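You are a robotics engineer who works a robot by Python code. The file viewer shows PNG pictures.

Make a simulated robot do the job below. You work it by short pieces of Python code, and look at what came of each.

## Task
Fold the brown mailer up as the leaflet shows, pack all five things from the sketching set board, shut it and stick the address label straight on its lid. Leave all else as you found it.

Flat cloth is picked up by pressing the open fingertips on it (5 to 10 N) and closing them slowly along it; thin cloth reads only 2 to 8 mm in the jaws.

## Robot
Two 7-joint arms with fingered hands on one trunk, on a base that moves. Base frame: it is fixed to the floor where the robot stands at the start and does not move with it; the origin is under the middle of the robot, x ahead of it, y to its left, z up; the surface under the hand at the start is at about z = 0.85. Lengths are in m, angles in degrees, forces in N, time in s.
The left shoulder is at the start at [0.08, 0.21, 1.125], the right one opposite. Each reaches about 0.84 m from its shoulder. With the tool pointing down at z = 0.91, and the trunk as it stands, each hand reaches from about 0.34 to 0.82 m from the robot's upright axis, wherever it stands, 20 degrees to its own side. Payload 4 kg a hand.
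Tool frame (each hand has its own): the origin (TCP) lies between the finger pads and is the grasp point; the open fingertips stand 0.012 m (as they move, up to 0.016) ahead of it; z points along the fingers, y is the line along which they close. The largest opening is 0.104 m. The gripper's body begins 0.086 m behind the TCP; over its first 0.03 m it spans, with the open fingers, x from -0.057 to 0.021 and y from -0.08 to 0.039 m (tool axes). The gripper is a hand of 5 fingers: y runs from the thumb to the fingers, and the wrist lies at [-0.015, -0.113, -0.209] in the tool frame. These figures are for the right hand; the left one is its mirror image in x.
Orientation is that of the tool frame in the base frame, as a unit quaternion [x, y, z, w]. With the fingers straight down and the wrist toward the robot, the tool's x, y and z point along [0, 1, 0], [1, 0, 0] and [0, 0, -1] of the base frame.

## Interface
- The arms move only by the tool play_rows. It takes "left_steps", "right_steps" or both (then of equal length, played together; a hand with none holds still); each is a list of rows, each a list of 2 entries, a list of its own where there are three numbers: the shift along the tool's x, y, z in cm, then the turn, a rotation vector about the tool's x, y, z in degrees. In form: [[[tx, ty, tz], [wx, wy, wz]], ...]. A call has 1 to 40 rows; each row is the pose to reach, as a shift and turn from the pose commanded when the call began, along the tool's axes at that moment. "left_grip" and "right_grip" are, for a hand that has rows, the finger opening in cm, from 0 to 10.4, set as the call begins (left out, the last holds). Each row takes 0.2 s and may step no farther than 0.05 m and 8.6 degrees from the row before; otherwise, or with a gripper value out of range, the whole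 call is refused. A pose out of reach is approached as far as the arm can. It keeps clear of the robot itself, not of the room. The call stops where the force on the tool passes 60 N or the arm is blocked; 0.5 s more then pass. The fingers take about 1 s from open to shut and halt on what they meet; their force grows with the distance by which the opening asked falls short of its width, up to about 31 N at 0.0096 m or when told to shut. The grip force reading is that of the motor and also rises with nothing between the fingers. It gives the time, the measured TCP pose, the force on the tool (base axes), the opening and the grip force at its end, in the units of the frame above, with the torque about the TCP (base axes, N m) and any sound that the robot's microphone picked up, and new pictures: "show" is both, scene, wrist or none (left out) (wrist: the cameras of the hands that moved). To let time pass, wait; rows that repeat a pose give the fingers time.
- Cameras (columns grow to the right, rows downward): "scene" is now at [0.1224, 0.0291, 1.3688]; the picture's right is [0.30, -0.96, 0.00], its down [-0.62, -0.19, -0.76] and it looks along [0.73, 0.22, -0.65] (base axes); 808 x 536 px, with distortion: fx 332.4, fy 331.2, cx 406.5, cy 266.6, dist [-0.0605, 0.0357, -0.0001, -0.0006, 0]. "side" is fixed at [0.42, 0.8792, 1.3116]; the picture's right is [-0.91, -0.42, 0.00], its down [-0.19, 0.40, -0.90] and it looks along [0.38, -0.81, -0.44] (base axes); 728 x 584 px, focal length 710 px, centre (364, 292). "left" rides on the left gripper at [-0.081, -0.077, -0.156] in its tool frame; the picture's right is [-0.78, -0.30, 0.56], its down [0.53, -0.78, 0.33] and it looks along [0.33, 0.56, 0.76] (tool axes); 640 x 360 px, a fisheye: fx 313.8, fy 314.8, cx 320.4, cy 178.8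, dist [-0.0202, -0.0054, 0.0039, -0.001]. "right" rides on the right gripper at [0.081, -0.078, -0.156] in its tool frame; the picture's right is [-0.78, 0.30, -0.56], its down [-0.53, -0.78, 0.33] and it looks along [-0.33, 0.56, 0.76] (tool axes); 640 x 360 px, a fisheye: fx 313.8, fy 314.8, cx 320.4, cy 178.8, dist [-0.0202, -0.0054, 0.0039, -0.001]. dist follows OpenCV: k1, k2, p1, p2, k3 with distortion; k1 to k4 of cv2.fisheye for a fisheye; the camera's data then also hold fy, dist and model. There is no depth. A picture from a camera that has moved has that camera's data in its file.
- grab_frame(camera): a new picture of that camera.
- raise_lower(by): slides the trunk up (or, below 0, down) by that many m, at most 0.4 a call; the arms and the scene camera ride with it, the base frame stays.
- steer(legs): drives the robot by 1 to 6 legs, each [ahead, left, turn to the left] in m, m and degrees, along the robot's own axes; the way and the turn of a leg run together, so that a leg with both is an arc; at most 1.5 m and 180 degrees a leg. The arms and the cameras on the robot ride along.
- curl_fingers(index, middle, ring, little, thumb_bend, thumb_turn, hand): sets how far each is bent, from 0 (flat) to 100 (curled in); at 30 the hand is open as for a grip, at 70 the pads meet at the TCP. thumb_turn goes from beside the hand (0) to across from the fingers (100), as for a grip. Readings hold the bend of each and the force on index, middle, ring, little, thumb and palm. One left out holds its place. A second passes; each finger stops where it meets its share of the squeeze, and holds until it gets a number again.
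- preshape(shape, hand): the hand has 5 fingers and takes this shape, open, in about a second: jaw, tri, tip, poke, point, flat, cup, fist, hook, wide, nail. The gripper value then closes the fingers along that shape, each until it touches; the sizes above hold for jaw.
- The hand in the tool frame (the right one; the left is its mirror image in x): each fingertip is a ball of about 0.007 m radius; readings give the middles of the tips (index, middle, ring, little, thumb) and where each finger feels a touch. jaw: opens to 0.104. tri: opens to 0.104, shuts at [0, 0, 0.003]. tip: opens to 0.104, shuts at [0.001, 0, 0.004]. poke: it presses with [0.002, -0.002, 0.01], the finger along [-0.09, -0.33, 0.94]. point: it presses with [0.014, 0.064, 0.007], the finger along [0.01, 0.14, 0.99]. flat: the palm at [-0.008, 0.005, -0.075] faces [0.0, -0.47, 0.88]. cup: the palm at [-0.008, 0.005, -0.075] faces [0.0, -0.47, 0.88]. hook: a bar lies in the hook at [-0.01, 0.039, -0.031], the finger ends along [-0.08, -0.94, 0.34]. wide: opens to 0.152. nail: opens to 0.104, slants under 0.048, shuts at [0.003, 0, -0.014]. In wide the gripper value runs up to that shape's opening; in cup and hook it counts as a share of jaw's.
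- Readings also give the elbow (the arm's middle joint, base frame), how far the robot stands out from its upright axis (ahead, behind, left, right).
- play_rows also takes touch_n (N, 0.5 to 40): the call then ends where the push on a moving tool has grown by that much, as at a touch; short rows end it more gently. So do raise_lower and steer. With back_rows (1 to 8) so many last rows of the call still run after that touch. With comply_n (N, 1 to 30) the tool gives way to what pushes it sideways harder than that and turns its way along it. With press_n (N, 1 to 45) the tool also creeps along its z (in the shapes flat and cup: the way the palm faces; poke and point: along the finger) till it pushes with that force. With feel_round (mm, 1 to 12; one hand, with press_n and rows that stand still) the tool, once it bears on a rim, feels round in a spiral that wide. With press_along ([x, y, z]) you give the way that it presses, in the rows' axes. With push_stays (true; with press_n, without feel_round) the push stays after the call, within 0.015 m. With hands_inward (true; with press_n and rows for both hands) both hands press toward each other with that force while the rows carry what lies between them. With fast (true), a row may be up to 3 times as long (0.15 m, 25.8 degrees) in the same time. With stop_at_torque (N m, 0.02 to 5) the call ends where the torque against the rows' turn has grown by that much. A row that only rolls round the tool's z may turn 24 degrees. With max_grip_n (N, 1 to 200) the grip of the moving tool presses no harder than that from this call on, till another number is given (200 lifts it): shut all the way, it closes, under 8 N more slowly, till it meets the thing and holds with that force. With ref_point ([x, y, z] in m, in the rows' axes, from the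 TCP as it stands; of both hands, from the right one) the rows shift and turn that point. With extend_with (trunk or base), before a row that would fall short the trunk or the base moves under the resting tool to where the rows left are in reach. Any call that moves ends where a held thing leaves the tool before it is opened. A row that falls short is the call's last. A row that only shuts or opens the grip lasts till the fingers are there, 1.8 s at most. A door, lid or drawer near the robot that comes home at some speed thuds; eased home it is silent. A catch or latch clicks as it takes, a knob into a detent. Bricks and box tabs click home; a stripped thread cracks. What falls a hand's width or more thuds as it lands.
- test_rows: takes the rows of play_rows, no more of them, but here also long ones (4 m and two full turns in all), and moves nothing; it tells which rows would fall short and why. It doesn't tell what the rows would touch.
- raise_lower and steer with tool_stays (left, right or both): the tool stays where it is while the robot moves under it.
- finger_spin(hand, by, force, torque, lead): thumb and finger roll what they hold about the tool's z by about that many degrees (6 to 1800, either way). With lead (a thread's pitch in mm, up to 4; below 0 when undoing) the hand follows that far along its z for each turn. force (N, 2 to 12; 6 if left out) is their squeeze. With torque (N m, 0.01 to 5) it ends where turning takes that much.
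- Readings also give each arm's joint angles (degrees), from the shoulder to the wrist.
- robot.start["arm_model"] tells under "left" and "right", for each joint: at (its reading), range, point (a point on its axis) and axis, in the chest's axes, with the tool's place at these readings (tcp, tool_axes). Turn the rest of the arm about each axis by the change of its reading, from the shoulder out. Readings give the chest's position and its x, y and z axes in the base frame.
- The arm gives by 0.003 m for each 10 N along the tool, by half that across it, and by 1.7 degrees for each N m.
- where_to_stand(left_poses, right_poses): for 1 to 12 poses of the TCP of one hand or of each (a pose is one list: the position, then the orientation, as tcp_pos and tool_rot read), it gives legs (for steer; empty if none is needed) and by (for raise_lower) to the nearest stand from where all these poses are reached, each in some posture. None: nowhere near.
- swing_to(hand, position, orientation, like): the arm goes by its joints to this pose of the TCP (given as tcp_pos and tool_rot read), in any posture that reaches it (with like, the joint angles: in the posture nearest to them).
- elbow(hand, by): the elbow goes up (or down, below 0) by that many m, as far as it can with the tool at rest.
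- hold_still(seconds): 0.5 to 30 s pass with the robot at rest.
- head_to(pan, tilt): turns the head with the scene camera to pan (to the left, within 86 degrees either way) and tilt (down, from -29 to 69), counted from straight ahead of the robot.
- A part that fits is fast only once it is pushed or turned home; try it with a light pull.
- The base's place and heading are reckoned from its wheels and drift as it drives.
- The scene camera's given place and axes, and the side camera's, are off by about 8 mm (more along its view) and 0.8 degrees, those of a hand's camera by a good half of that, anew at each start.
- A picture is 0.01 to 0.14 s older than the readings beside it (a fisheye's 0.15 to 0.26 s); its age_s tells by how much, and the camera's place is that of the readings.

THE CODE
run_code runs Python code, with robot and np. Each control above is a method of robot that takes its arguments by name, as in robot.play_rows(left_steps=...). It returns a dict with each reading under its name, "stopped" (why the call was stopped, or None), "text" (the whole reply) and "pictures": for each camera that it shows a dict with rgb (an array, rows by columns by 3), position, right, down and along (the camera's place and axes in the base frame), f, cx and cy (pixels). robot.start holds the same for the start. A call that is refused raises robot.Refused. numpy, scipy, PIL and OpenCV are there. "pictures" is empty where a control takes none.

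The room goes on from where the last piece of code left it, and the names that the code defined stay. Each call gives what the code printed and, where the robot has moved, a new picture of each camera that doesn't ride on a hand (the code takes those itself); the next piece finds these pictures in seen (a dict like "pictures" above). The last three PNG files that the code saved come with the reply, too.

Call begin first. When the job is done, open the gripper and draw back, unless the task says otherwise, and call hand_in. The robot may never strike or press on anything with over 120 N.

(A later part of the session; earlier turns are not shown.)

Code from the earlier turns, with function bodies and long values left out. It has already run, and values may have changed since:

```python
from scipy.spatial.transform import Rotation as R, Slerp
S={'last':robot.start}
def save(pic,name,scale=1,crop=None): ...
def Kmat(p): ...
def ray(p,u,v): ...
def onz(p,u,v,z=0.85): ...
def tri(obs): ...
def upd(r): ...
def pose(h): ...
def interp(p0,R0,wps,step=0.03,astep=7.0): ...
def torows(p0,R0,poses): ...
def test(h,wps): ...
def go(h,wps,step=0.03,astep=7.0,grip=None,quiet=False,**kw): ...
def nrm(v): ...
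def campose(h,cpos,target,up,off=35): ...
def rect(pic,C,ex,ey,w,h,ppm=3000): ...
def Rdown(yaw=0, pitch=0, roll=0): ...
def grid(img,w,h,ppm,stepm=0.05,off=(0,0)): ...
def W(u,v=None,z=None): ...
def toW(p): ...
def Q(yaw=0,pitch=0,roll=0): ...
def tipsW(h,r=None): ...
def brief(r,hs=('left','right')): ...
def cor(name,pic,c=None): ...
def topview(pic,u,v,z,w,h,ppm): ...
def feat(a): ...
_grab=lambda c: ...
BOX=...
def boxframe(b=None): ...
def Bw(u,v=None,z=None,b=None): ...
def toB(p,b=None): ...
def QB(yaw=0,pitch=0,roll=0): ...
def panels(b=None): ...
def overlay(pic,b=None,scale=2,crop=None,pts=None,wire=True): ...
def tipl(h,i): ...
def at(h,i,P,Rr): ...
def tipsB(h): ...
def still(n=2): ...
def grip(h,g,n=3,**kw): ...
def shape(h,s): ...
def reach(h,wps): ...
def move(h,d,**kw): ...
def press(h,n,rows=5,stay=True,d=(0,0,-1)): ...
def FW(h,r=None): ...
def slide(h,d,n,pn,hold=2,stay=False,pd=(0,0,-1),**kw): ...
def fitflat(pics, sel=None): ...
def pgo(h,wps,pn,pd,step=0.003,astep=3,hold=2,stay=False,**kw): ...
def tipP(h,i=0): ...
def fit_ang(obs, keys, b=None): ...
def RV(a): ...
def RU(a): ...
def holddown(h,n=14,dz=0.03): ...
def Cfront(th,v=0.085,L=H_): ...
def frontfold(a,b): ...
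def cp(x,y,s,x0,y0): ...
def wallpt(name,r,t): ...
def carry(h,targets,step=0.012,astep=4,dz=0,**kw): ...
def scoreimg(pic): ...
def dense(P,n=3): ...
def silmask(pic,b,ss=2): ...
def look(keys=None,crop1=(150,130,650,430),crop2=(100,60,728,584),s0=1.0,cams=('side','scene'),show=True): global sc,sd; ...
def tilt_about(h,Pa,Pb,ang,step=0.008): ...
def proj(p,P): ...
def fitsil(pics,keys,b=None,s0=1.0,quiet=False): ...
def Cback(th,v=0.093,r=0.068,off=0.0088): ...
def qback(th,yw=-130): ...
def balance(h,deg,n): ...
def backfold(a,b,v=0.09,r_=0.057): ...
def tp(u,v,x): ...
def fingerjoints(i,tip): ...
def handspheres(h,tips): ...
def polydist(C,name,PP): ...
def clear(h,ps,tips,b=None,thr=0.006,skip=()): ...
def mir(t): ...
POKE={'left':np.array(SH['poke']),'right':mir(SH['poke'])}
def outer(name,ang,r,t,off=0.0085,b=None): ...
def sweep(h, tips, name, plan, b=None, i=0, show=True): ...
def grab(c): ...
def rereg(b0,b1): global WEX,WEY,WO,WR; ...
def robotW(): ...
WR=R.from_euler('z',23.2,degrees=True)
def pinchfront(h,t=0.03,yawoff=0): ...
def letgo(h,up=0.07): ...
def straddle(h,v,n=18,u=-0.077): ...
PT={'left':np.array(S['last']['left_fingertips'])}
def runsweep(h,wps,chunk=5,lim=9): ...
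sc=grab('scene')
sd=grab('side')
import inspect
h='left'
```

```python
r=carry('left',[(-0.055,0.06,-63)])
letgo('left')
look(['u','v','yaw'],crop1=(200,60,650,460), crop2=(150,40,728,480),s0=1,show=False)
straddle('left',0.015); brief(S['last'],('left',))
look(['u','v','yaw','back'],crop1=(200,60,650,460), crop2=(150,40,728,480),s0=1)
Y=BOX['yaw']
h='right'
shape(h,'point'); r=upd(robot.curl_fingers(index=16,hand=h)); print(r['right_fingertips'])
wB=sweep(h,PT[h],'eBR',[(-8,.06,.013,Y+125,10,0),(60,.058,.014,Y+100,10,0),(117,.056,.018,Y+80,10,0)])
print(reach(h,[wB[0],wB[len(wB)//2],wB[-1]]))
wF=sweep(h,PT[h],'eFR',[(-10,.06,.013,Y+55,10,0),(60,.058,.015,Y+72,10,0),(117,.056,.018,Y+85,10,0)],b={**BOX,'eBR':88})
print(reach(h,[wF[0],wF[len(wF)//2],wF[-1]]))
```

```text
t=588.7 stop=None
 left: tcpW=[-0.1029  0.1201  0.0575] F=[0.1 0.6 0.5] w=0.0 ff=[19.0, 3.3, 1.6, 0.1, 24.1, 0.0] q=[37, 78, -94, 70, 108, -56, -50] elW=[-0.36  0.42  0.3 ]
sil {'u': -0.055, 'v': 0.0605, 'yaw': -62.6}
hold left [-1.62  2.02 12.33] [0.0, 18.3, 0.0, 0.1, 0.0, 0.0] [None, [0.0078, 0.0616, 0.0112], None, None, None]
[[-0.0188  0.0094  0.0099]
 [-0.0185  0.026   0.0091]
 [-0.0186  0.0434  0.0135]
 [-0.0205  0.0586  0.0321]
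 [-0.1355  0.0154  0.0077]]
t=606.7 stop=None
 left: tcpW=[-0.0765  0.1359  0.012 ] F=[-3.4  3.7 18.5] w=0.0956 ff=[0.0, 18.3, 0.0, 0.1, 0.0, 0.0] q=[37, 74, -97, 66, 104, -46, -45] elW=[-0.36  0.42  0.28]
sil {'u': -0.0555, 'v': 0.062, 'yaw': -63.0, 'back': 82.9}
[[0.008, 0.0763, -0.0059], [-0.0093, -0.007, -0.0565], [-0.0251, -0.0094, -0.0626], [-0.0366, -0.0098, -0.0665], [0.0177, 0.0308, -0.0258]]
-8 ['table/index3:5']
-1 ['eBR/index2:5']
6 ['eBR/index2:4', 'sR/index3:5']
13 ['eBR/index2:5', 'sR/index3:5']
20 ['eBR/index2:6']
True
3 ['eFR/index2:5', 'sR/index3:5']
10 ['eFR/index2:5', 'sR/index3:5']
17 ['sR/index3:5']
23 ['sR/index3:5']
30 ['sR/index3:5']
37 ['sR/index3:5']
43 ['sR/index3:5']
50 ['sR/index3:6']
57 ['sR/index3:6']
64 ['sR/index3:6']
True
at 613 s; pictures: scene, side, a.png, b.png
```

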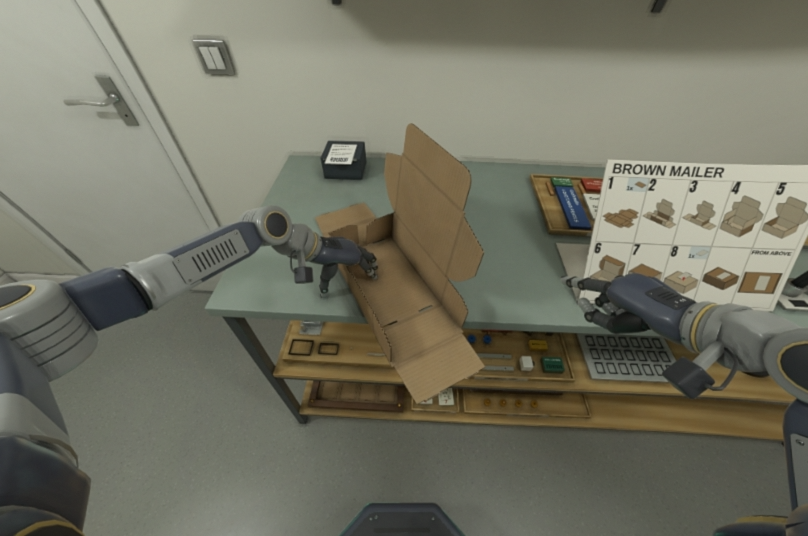

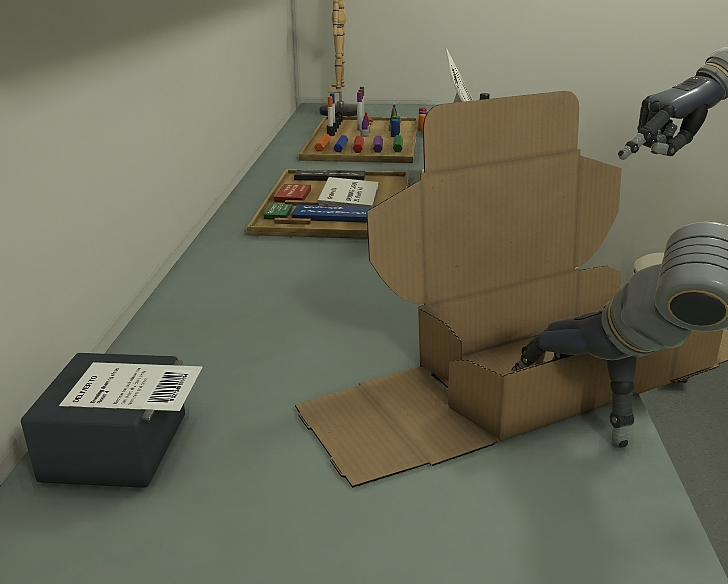

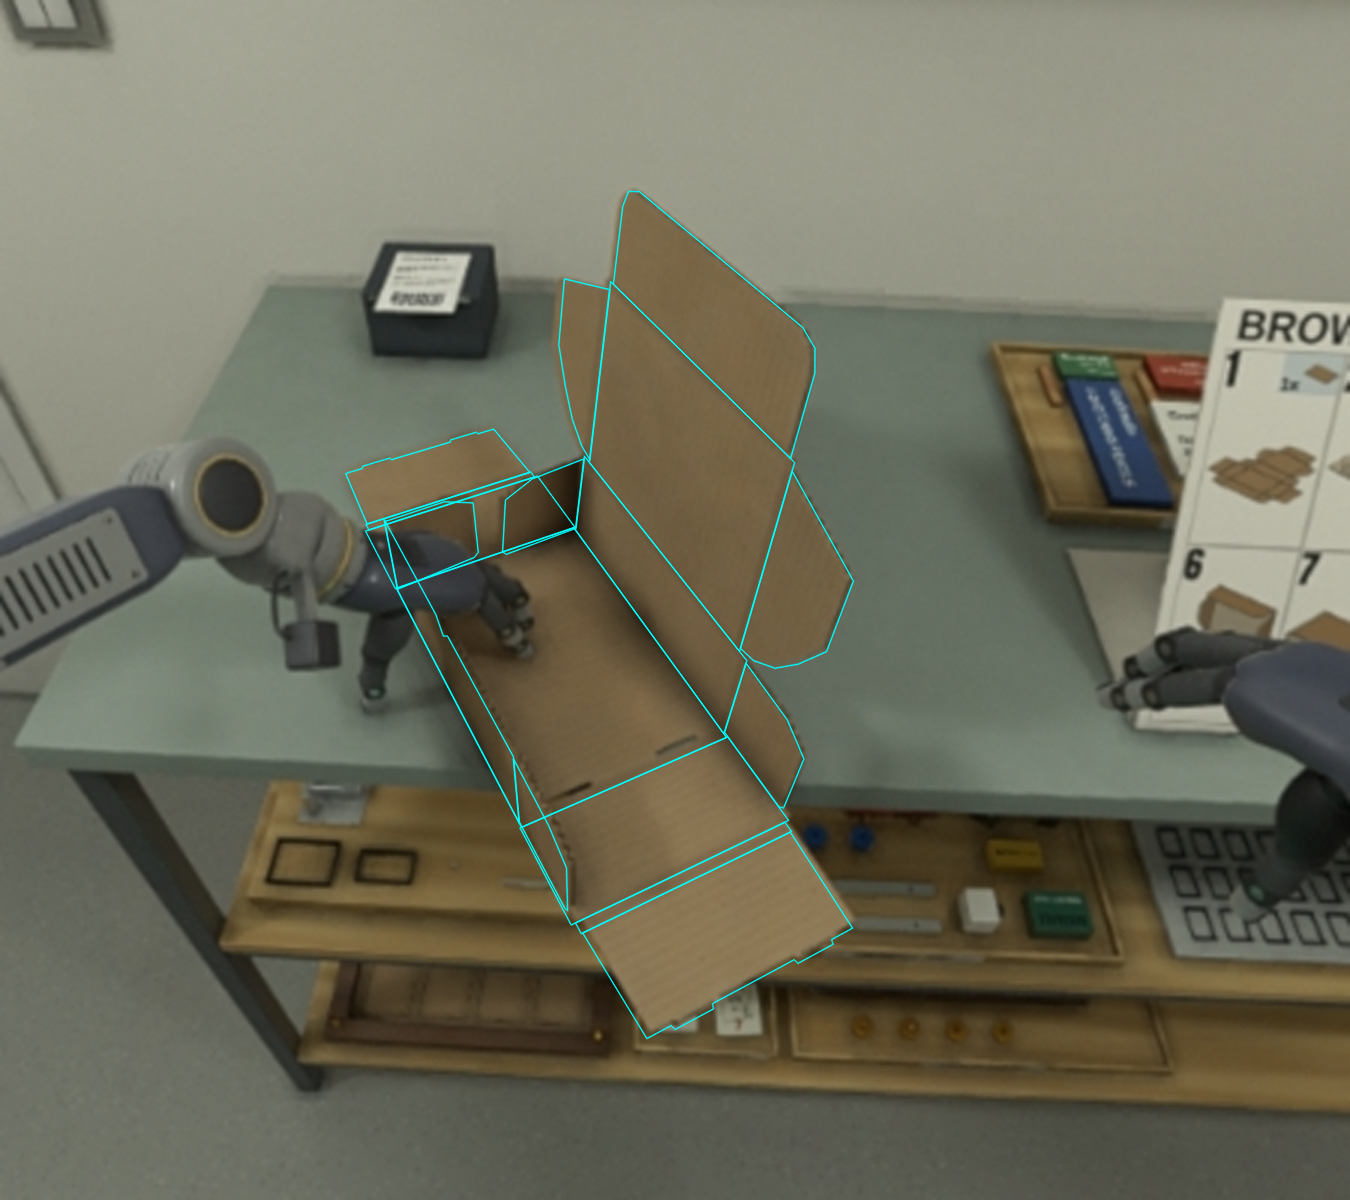

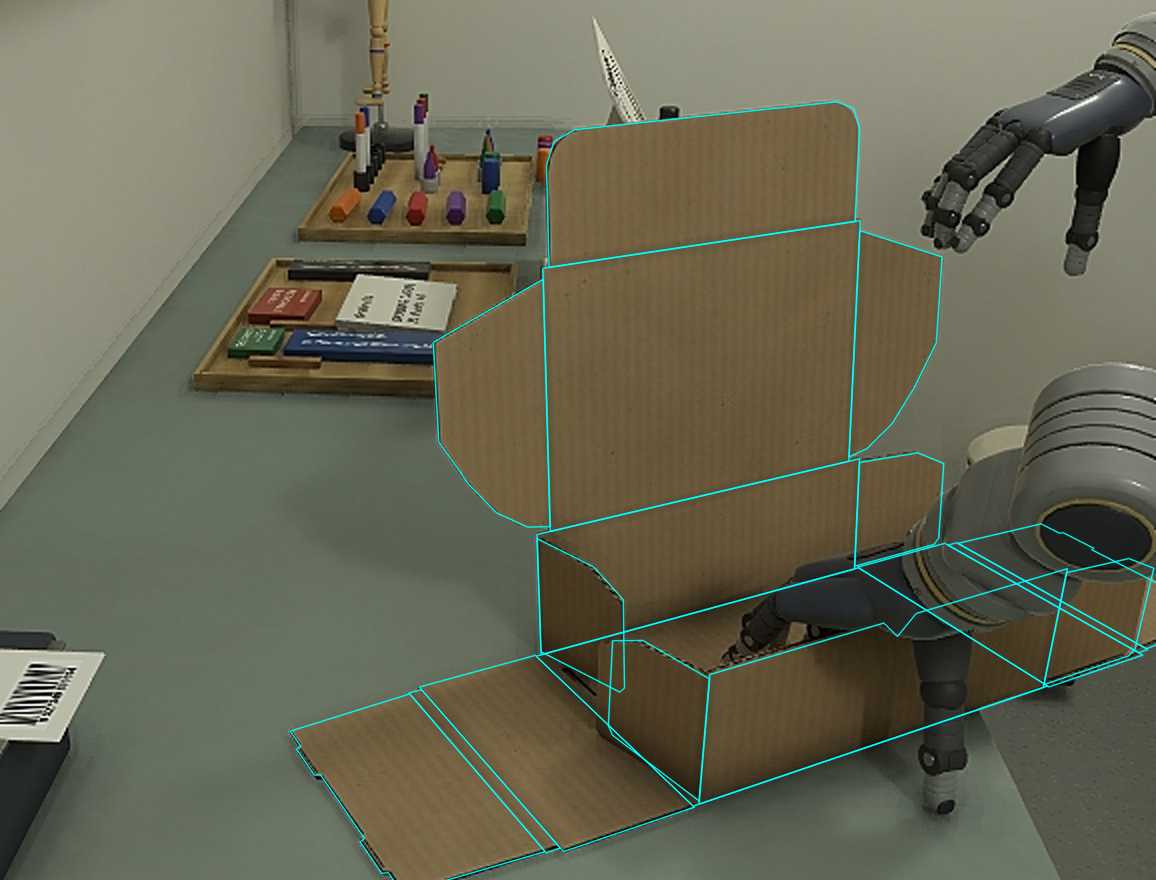

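```python
print(clear('left',pose('left'),np.array(S['last']['left_fingertips']),thr=0.01))
```

```text
['base/middle3:1', 'front/palm:9', 'table/thumb3:2']
at 613 s; pictures: none, as the robot has not moved
```

```python
print([ (k,v) for k,v in S['last'].items() if 'left' in k and ('bend' in k or 'curl' in k)])
p,q=pose('left'); Pm=W(tipsW('left')[1]); ax=q.apply([0,1,0])
best=None
for a in (3,-3):
    Rr=R.from_rotvec(ax*np.radians(a)); z=(Pm+Rr.apply(W(tipsW('left')[0])-Pm))[2]
    if best is None or z<best[0]: best=(z,Rr)
Rr=best[1]
r=pgo('left',[(Pm+Rr.apply(p-Pm),Rr*q)],18,(0,0,-1),astep=1,hold=4,stay=True); print(FW('left'),r['left_finger forces']); print(tipsB('left'))
h='right'
def backoff(w,d,h): 
    f=w[1].apply(nrm(np.array([0,0.75,0.66]))); return (w[0]-f*d,w[1])
w0=wB[0]
pre=(w0[0]+WR.apply([-0.02,-0.04,0.03]),w0[1]); pre2=(pre[0]+WR.apply([-0.03,-0.02,0.06]),w0[1])
for w in interp(*pose(h),[pre2,pre,w0],0.02,5):
    c=clear(h,w,PT[h],thr=0.01)
    if c: print(toW(w[0]),c)
```

```text
[('left_bend', [30.0, 30.0, 30.0, 31.0, 36.0, 97.0])]
[-4.97  3.09 17.84] [0.0, 17.7, 0.0, 0.1, 0.2, 0.0]
[[-0.0186  0.0081  0.0095]
 [-0.0182  0.0255  0.0094]
 [-0.0185  0.0419  0.0148]
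 [-0.0205  0.0561  0.0341]
 [-0.1353  0.0138  0.007 ]]
[-0.1969 -0.1744 -0.0058] ['eBR/index3:8', 'table/index3:5']
at 617 s; pictures: scene, side
```

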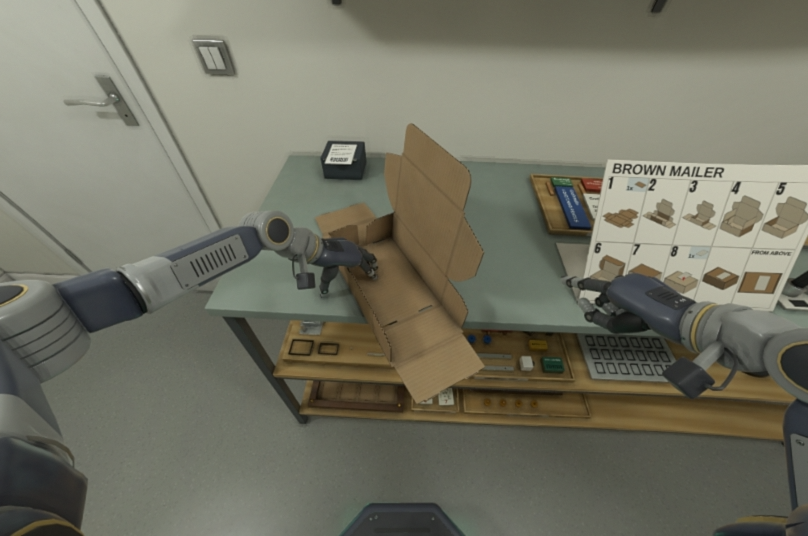

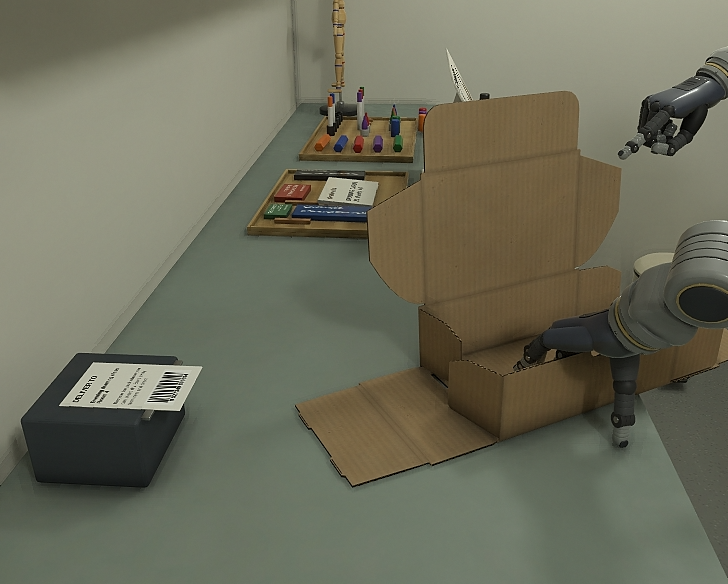

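```python
def rollhold(h,a,pit=0,n=18):
    p,q=pose(h); Pm=W(tipsW(h)[1]); ax=q.apply([0,1,0]); best=None
    for s in (a,-a):
        Rr=R.from_rotvec(ax*np.radians(s)); z=(Pm+Rr.apply(W(tipsW(h)[0])-Pm))[2]
        if best is None or (z-best[0])*a<0: best=(z,Rr)
    Rr=R.from_rotvec(q.apply([1,0,0])*np.radians(pit))*best[1]
    r=pgo(h,[(Pm+Rr.apply(p-Pm),Rr*q)],n,(0,0,-1),astep=1,hold=4,stay=True); print(FW(h),r[h+'_finger forces']); print(tipsB(h)[:,2])
p,q=pose('left'); Pm=W(tipsW('left')[1]); print([(a,(Pm+R.from_rotvec(q.apply([1,0,0])*np.radians(a)).apply(W(tipsW('left')[4])-Pm))[2]) for a in (1,-1)])
a=1 if (R.from_rotvec(q.apply([1,0,0])*np.radians(1)).apply(W(tipsW('left')[4])-Pm))[2]>(W(tipsW('left')[4])-Pm)[2] else -1
rollhold('left',3,a*1.0)
h='right'
go(h,[pre2,pre],step=0.03); go(h,[w0],step=0.01,touch_n=3)
look(None,crop1=(330,200,600,420), crop2=(150,40,728,480))
```

```text
[(1, np.float64(0.8605414644243872)), (-1, np.float64(0.8564563123083705))]
[-5.45  3.6  19.25] [0.0, 18.6, 0.1, 0.0, 0.0, 0.0]
[0.0093 0.0101 0.0163 0.0363 0.0089]
t=623.1 stop=None
 right: tcpW=[-0.2163 -0.214   0.0228] F=[ 0.3 -0.8  0. ] w=0.0362 ff=[0.0, 0.0, 0.1, 0.0, 0.1, 0.0] q=[74, 38, -70, 93, 77, -81, -59] elW=[-0.55 -0.37  0.12]
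t=625.7 stop=None
 right: tcpW=[-0.1971 -0.172  -0.005 ] F=[-0.2  0.6  0. ] w=0.0362 ff=[0.0, 0.1, 0.0, 0.1, 0.1, 0.0] q=[68, 35, -71, 90, 73, -74, -58] elW=[-0.55 -0.35  0.11]
at 626 s; pictures: scene, side, a.png, b.png
```

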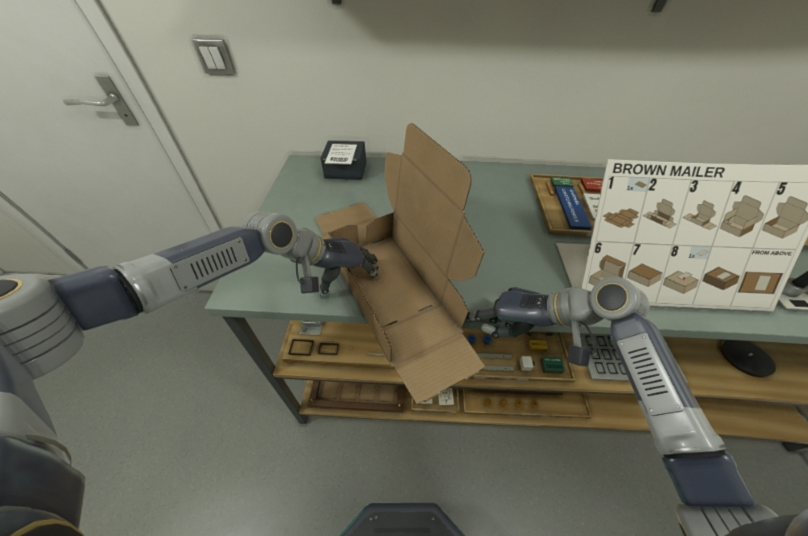

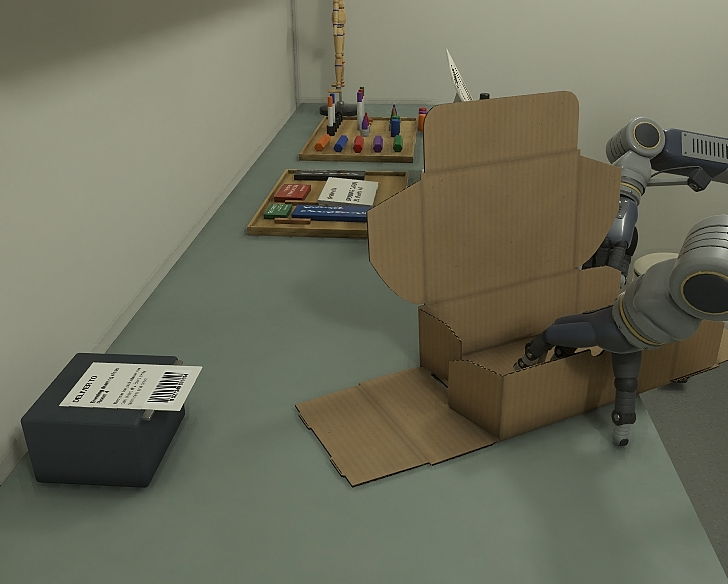

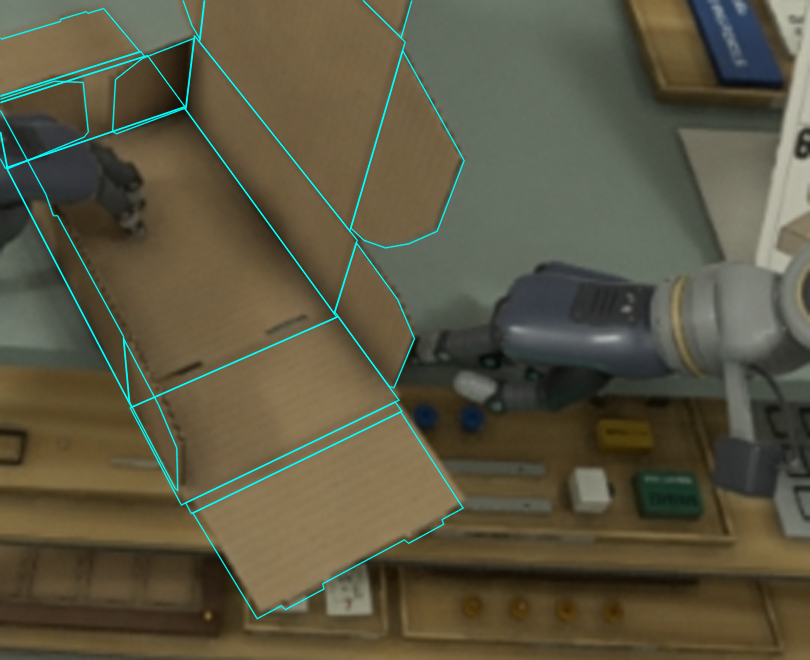

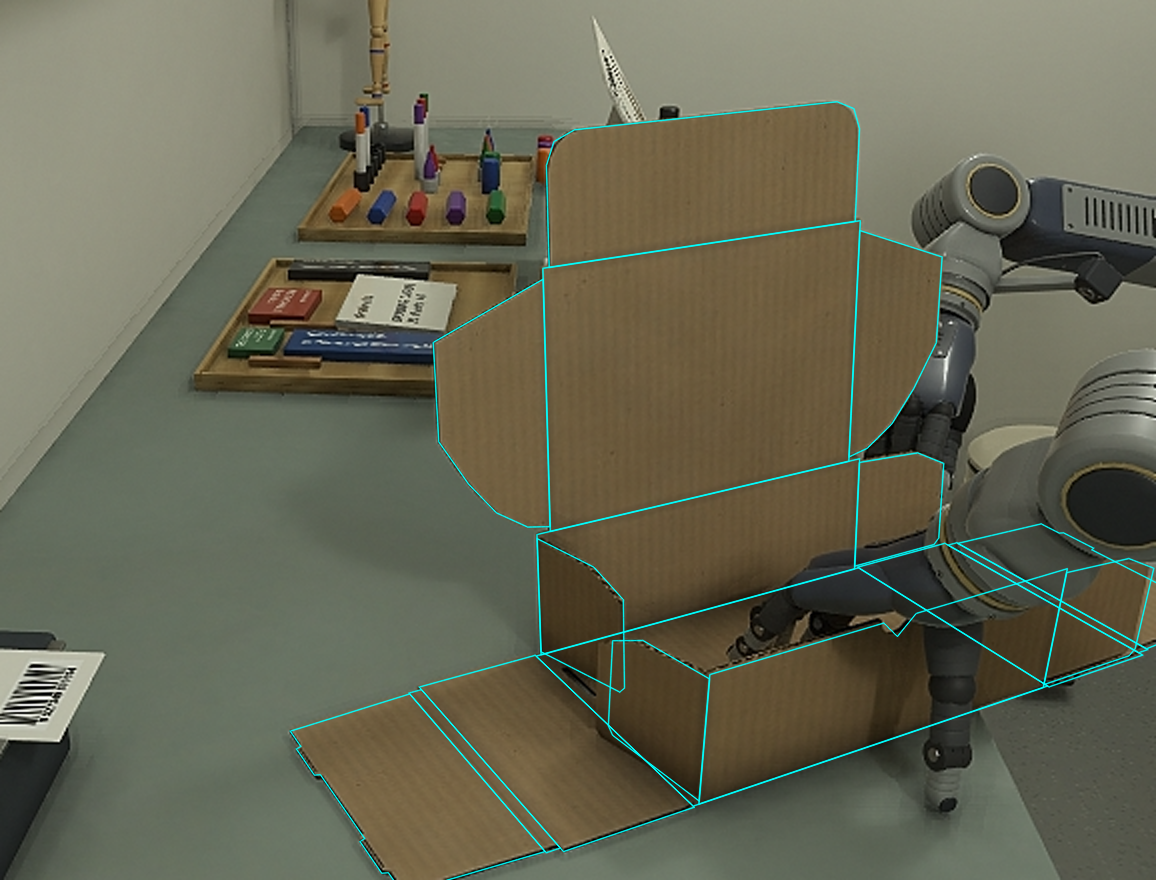

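```python
ok=runsweep(h,wB[1:],chunk=3,lim=5)
sc=grab('scene'); save(overlay(sc,b={**BOX,'eBR':117},scale=4,crop=(310,200,580,420)),'a')
print(FW('left'),S['last']['left_finger forces'])
```

```text
3 / 18 [ 0.0759 -0.1768  0.0214] [ 0.44 -1.1  -0.59] [1.1, 0.0, 0.1, 0.1, 0.1, 0.0]  []
6 / 18 [ 0.0518 -0.1662  0.022 ] [ 0.15 -0.52 -0.08] [0.9, 0.0, 0.0, 0.0, 0.0, 0.0]  []
9 / 18 [ 0.0346 -0.1532  0.0252] [-0.11 -0.92 -0.07] [0.7, 0.1, 0.0, 0.0, 0.0, 0.1]  []
12 / 18 [ 0.0191 -0.1365  0.0281] [-0.36 -0.96  0.13] [0.6, 0.0, 0.1, 0.0, 0.1, 0.0]  []
15 / 18 [ 0.0142 -0.1158  0.032 ] [-0.29 -0.53  0.  ] [0.5, 0.0, 0.1, 0.0, 0.1, 0.0]  []
18 / 18 [ 0.0135 -0.0899  0.0382] [-0.55 -0.02 -0.28] [0.6, 0.1, 0.1, 0.0, 0.0, 0.0]  []
[-4.24  2.01 17.7 ] [0.0, 18.1, 0.0, 0.0, 0.0, 0.1]
at 643 s; pictures: scene, side, a.png
```

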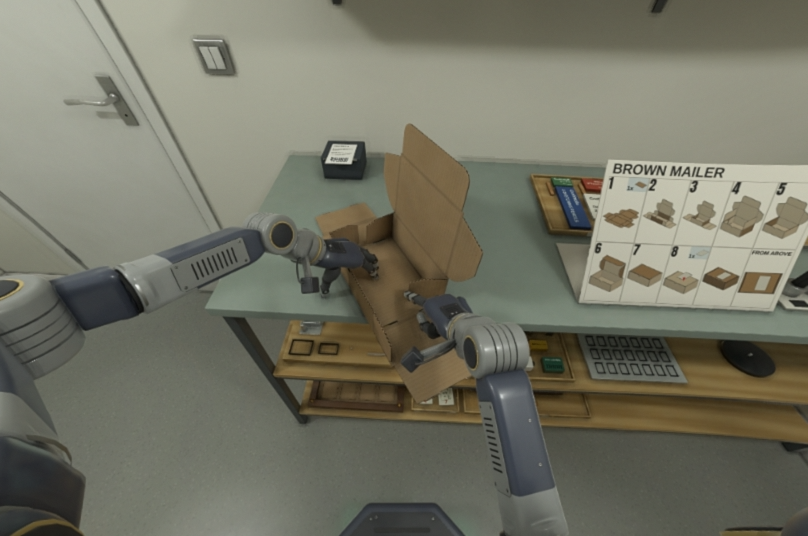

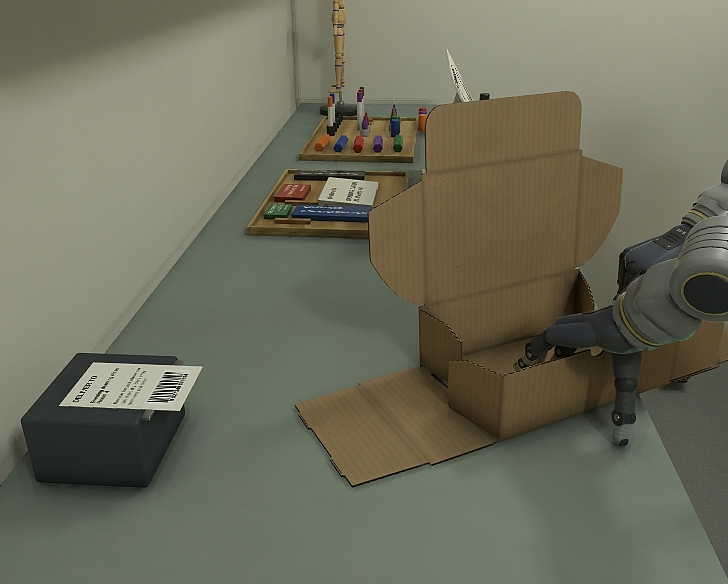

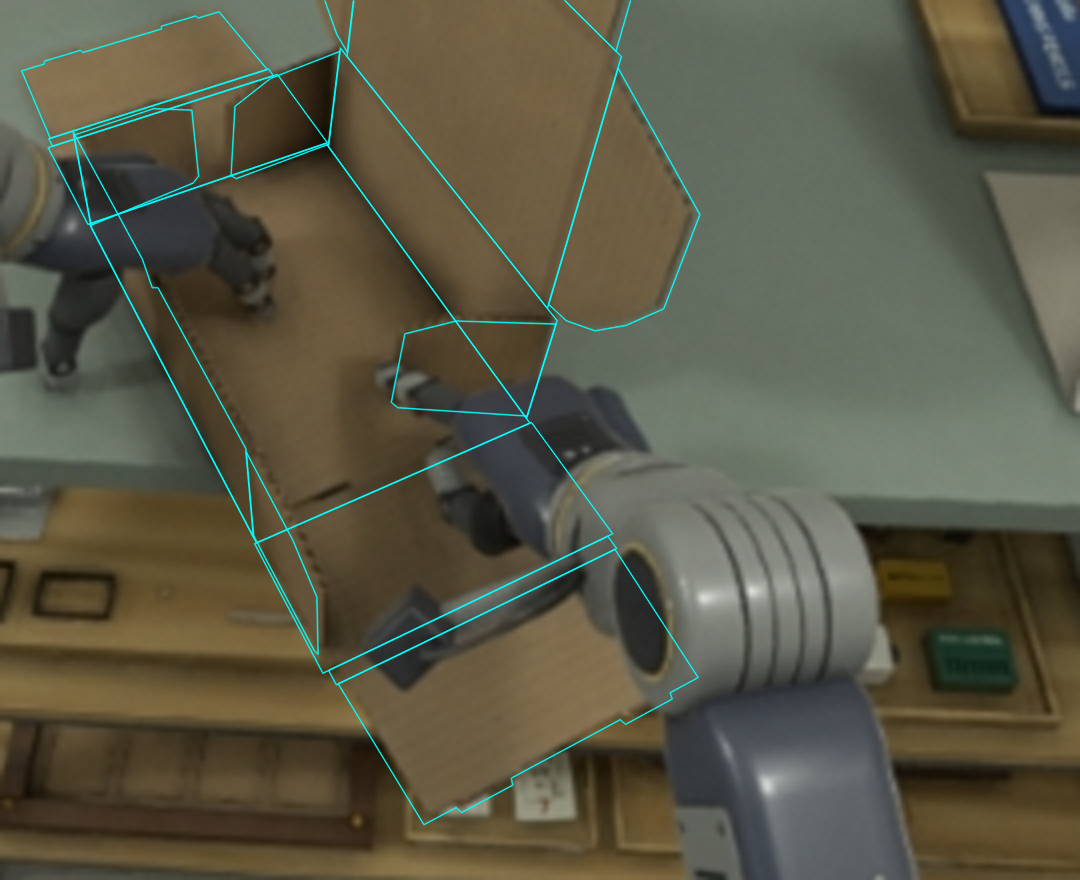

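```python
p,q=pose(h); print(toW(p),toW(wB[-1][0]),np.degrees((q.inv()*wB[-1][1]).as_rotvec())); print(S['last']['right_fingertips'],S['last']['right_bend'],S['last']['right_touch']); brief(S['last'],(h,))
print(toB(wB[-1][0]+wB[-1][1].apply(PT[h][0])))
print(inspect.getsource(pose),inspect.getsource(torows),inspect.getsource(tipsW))
```

```text
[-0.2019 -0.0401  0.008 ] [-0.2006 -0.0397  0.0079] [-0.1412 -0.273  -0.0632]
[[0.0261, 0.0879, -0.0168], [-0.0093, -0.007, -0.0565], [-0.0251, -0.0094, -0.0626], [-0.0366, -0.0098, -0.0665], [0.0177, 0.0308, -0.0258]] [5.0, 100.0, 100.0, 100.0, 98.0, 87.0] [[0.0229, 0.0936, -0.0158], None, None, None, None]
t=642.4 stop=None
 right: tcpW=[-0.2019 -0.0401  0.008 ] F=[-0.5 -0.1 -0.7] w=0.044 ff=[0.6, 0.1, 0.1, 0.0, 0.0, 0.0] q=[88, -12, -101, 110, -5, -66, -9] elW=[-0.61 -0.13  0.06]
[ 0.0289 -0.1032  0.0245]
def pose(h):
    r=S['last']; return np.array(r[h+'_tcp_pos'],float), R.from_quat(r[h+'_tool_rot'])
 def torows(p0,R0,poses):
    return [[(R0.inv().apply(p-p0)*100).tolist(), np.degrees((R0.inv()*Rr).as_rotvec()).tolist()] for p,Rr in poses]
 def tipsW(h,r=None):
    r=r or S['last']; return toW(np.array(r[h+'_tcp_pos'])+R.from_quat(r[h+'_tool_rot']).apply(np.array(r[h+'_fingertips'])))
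at 643 s; pictures: none, as the robot has not moved
```

```python
go(h,[wB[-3],wB[-6],wB[-9]],step=0.012); move(h,[-0.03,0,0.06],quiet=True); move(h,[-0.03,-0.08,0.03])
print(S['last']['right_fingertips'],S['last']['right_bend'])
sc=grab('scene'); save(overlay(sc,b={**BOX,'eBR':87},scale=4,crop=(310,200,580,420)),'a'); save(sc,'b',4,(310,200,580,420))
```

```text
t=646.5 stop=None
 right: tcpW=[-0.2303 -0.0904  0.0019] F=[ 0.5 -0.2 -0.4] w=0.0516 ff=[0.0, 0.0, 0.0, 0.0, 0.0, 0.0] q=[88, 19, -101, 113, 33, -63, -18] elW=[-0.6  -0.29  0.08]
t=649.0 stop=None
 right: tcpW=[-0.2902 -0.1675  0.0947] F=[ 0.6 -0.1 -0.4] w=0.0516 ff=[0.0, 0.0, 0.0, 0.1, 0.1, 0.0] q=[100, 29, -90, 130, 54, -81, -20] elW=[-0.63 -0.33  0.09]
[[0.0354, 0.0942, -0.0285], [-0.0093, -0.007, -0.0565], [-0.0251, -0.0094, -0.0626], [-0.0366, -0.0098, -0.0665], [0.0177, 0.0308, -0.0258]] [0.0, 100.0, 100.0, 100.0, 98.0, 87.0]
at 649 s; pictures: scene, side, a.png, b.png
```

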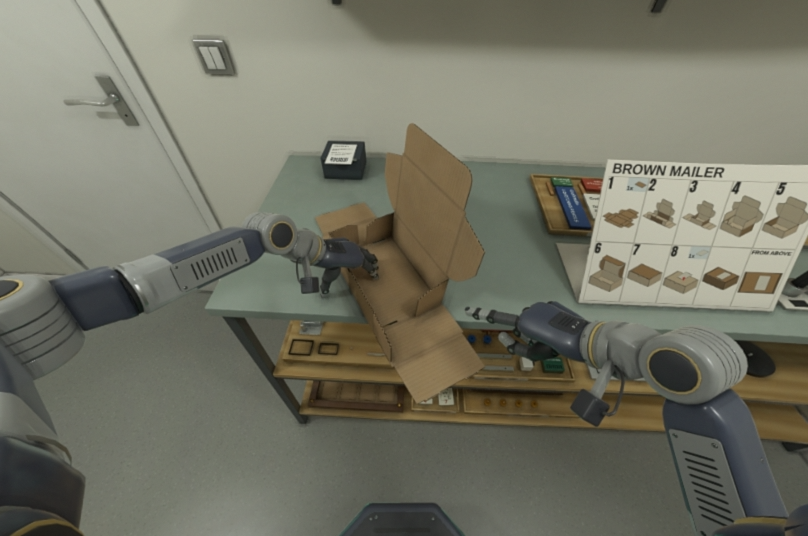

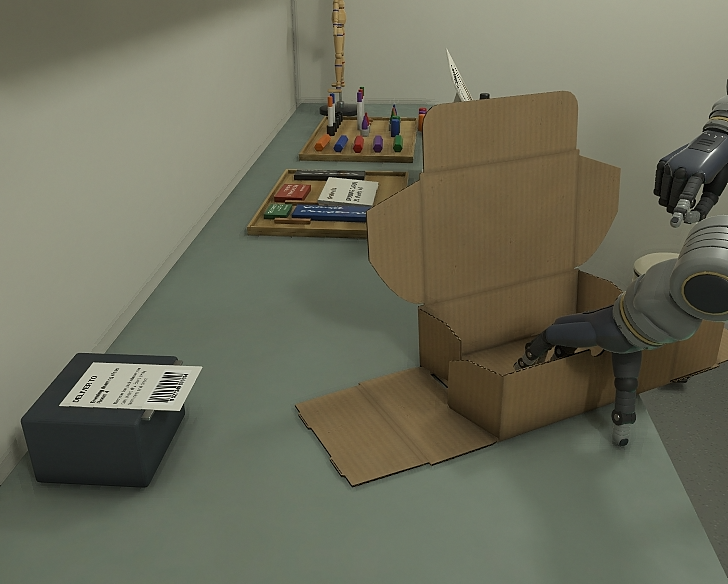

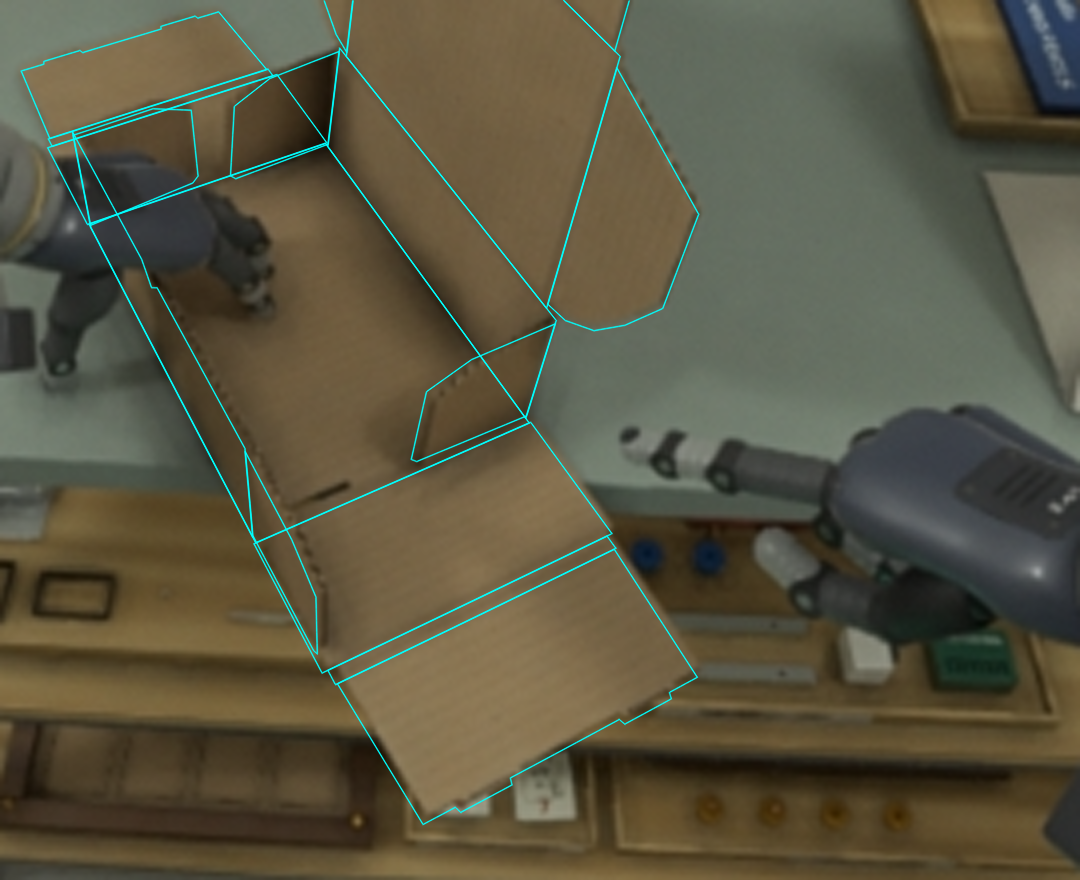

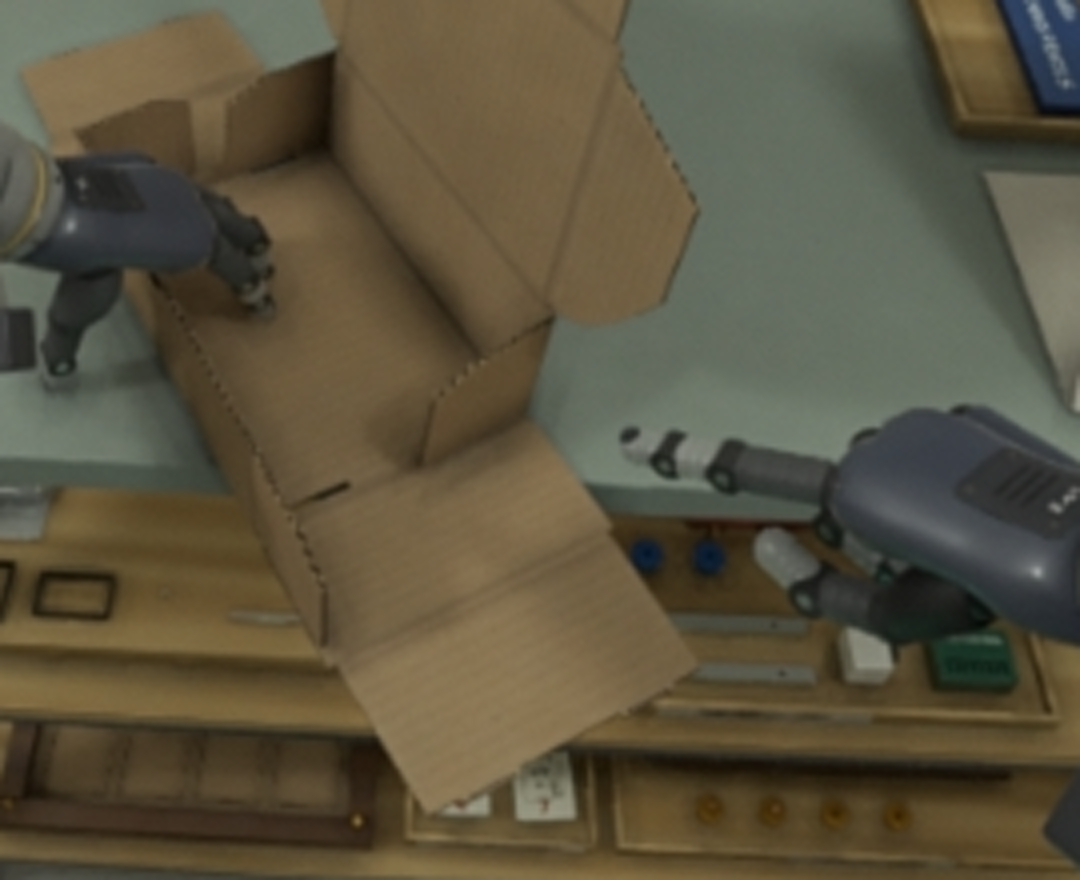

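```python
BOX['eBR']=84; BOX['front']=95
shape(h,'point'); r=upd(robot.curl_fingers(index=16,hand=h)); print(r['right_fingertips'][0])
Y=BOX['yaw']
wF=sweep(h,PT[h],'eFR',[(-10,.06,.013,Y+55,10,0),(60,.058,.018,Y+72,10,0),(118,.056,.02,Y+85,10,0)])
w0=wF[0]
pre=(w0[0]+WR.apply([-0.02,0.012,0.03]),w0[1]); pre2=(pre[0]+WR.apply([0.0,0.0,0.09]),w0[1])
mid=(W(-0.29,-0.05,0.15),Q(10,10))
for w in interp(*pose(h),[mid,pre2,pre,w0],0.02,5):
    c=clear(h,w,PT[h],thr=0.01)
    if c: print(toW(w[0]),c)
print(toW(pre2[0]),reach(h,[mid,pre2,pre,w0]))
```

```text
[0.0078, 0.0762, -0.0063]
3 ['eFR/index2:6']
10 ['sR/index3:6']
17 ['sR/index3:6']
24 ['sR/index3:5']
30 ['sR/index3:5']
37 ['sR/index3:5']
44 ['sR/index3:5']
51 ['sR/index3:5']
57 ['sR/index3:5']
64 ['sR/index3:5']
71 ['sR/index3:5']
78 ['sR/index3:5']
84 ['sR/index3:5']
91 ['sR/index3:6']
98 ['base/index3:6', 'sR/index3:6']
[-0.3514  0.0815  0.1179] True
at 654 s; pictures: scene, side
```

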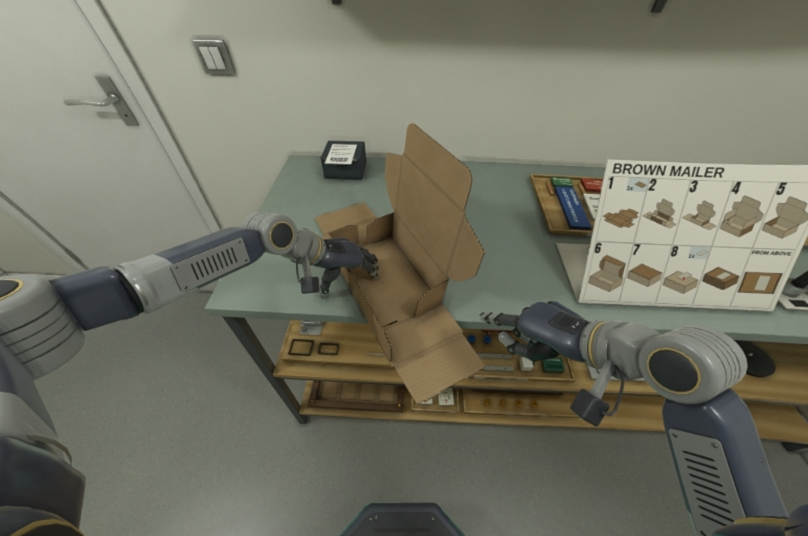

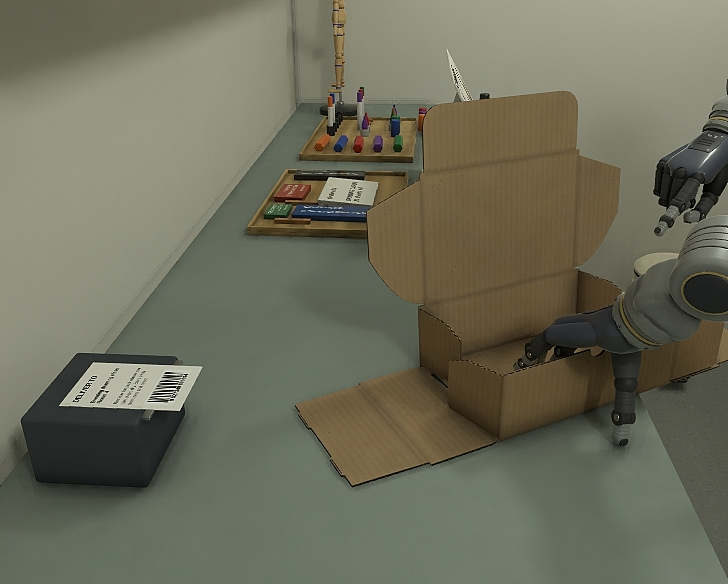

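```python
pre=(w0[0]+WR.apply([-0.005,0.012,0.03]),w0[1]); pre2=(pre[0]+WR.apply([0.0,0.0,0.08]),w0[1])
for w in interp(*pose(h),[mid,pre2,pre,w0],0.02,5):
    c=clear(h,w,PT[h],thr=0.008)
    if c: print(toW(w[0]),c)
go(h,[mid,pre2],step=0.03); go(h,[pre,w0],step=0.012,touch_n=3)
sc=grab('scene'); save(overlay(sc,scale=4,crop=(310,200,580,420)),'a'); print(tipsB(h)[0],toB(w0[0]+w0[1].apply(PT[h][0])))
```

```text
t=658.8 stop=None
 right: tcpW=[-0.3371  0.0813  0.1066] F=[0.6 0.3 0.3] w=0.0368 ff=[0.1, 0.0, 0.1, 0.0, 0.1, 0.0] q=[-57, 22, -16, 113, -45, -115, 53] elW=[-0.53 -0.11  0.07]
t=664.0 stop=None
 right: tcpW=[-0.3306  0.0684 -0.0013] F=[-0.7  1.3  0. ] w=0.0368 ff=[0.0, 0.1, 0.1, 0.0, 0.0, 0.0] q=[-54, 6, -16, 106, -44, -95, 66] elW=[-0.58 -0.18  0.06]
[-0.0941 -0.1771  0.0173] [-0.0976 -0.1786  0.0146]
at 664 s; pictures: scene, side, a.png
```

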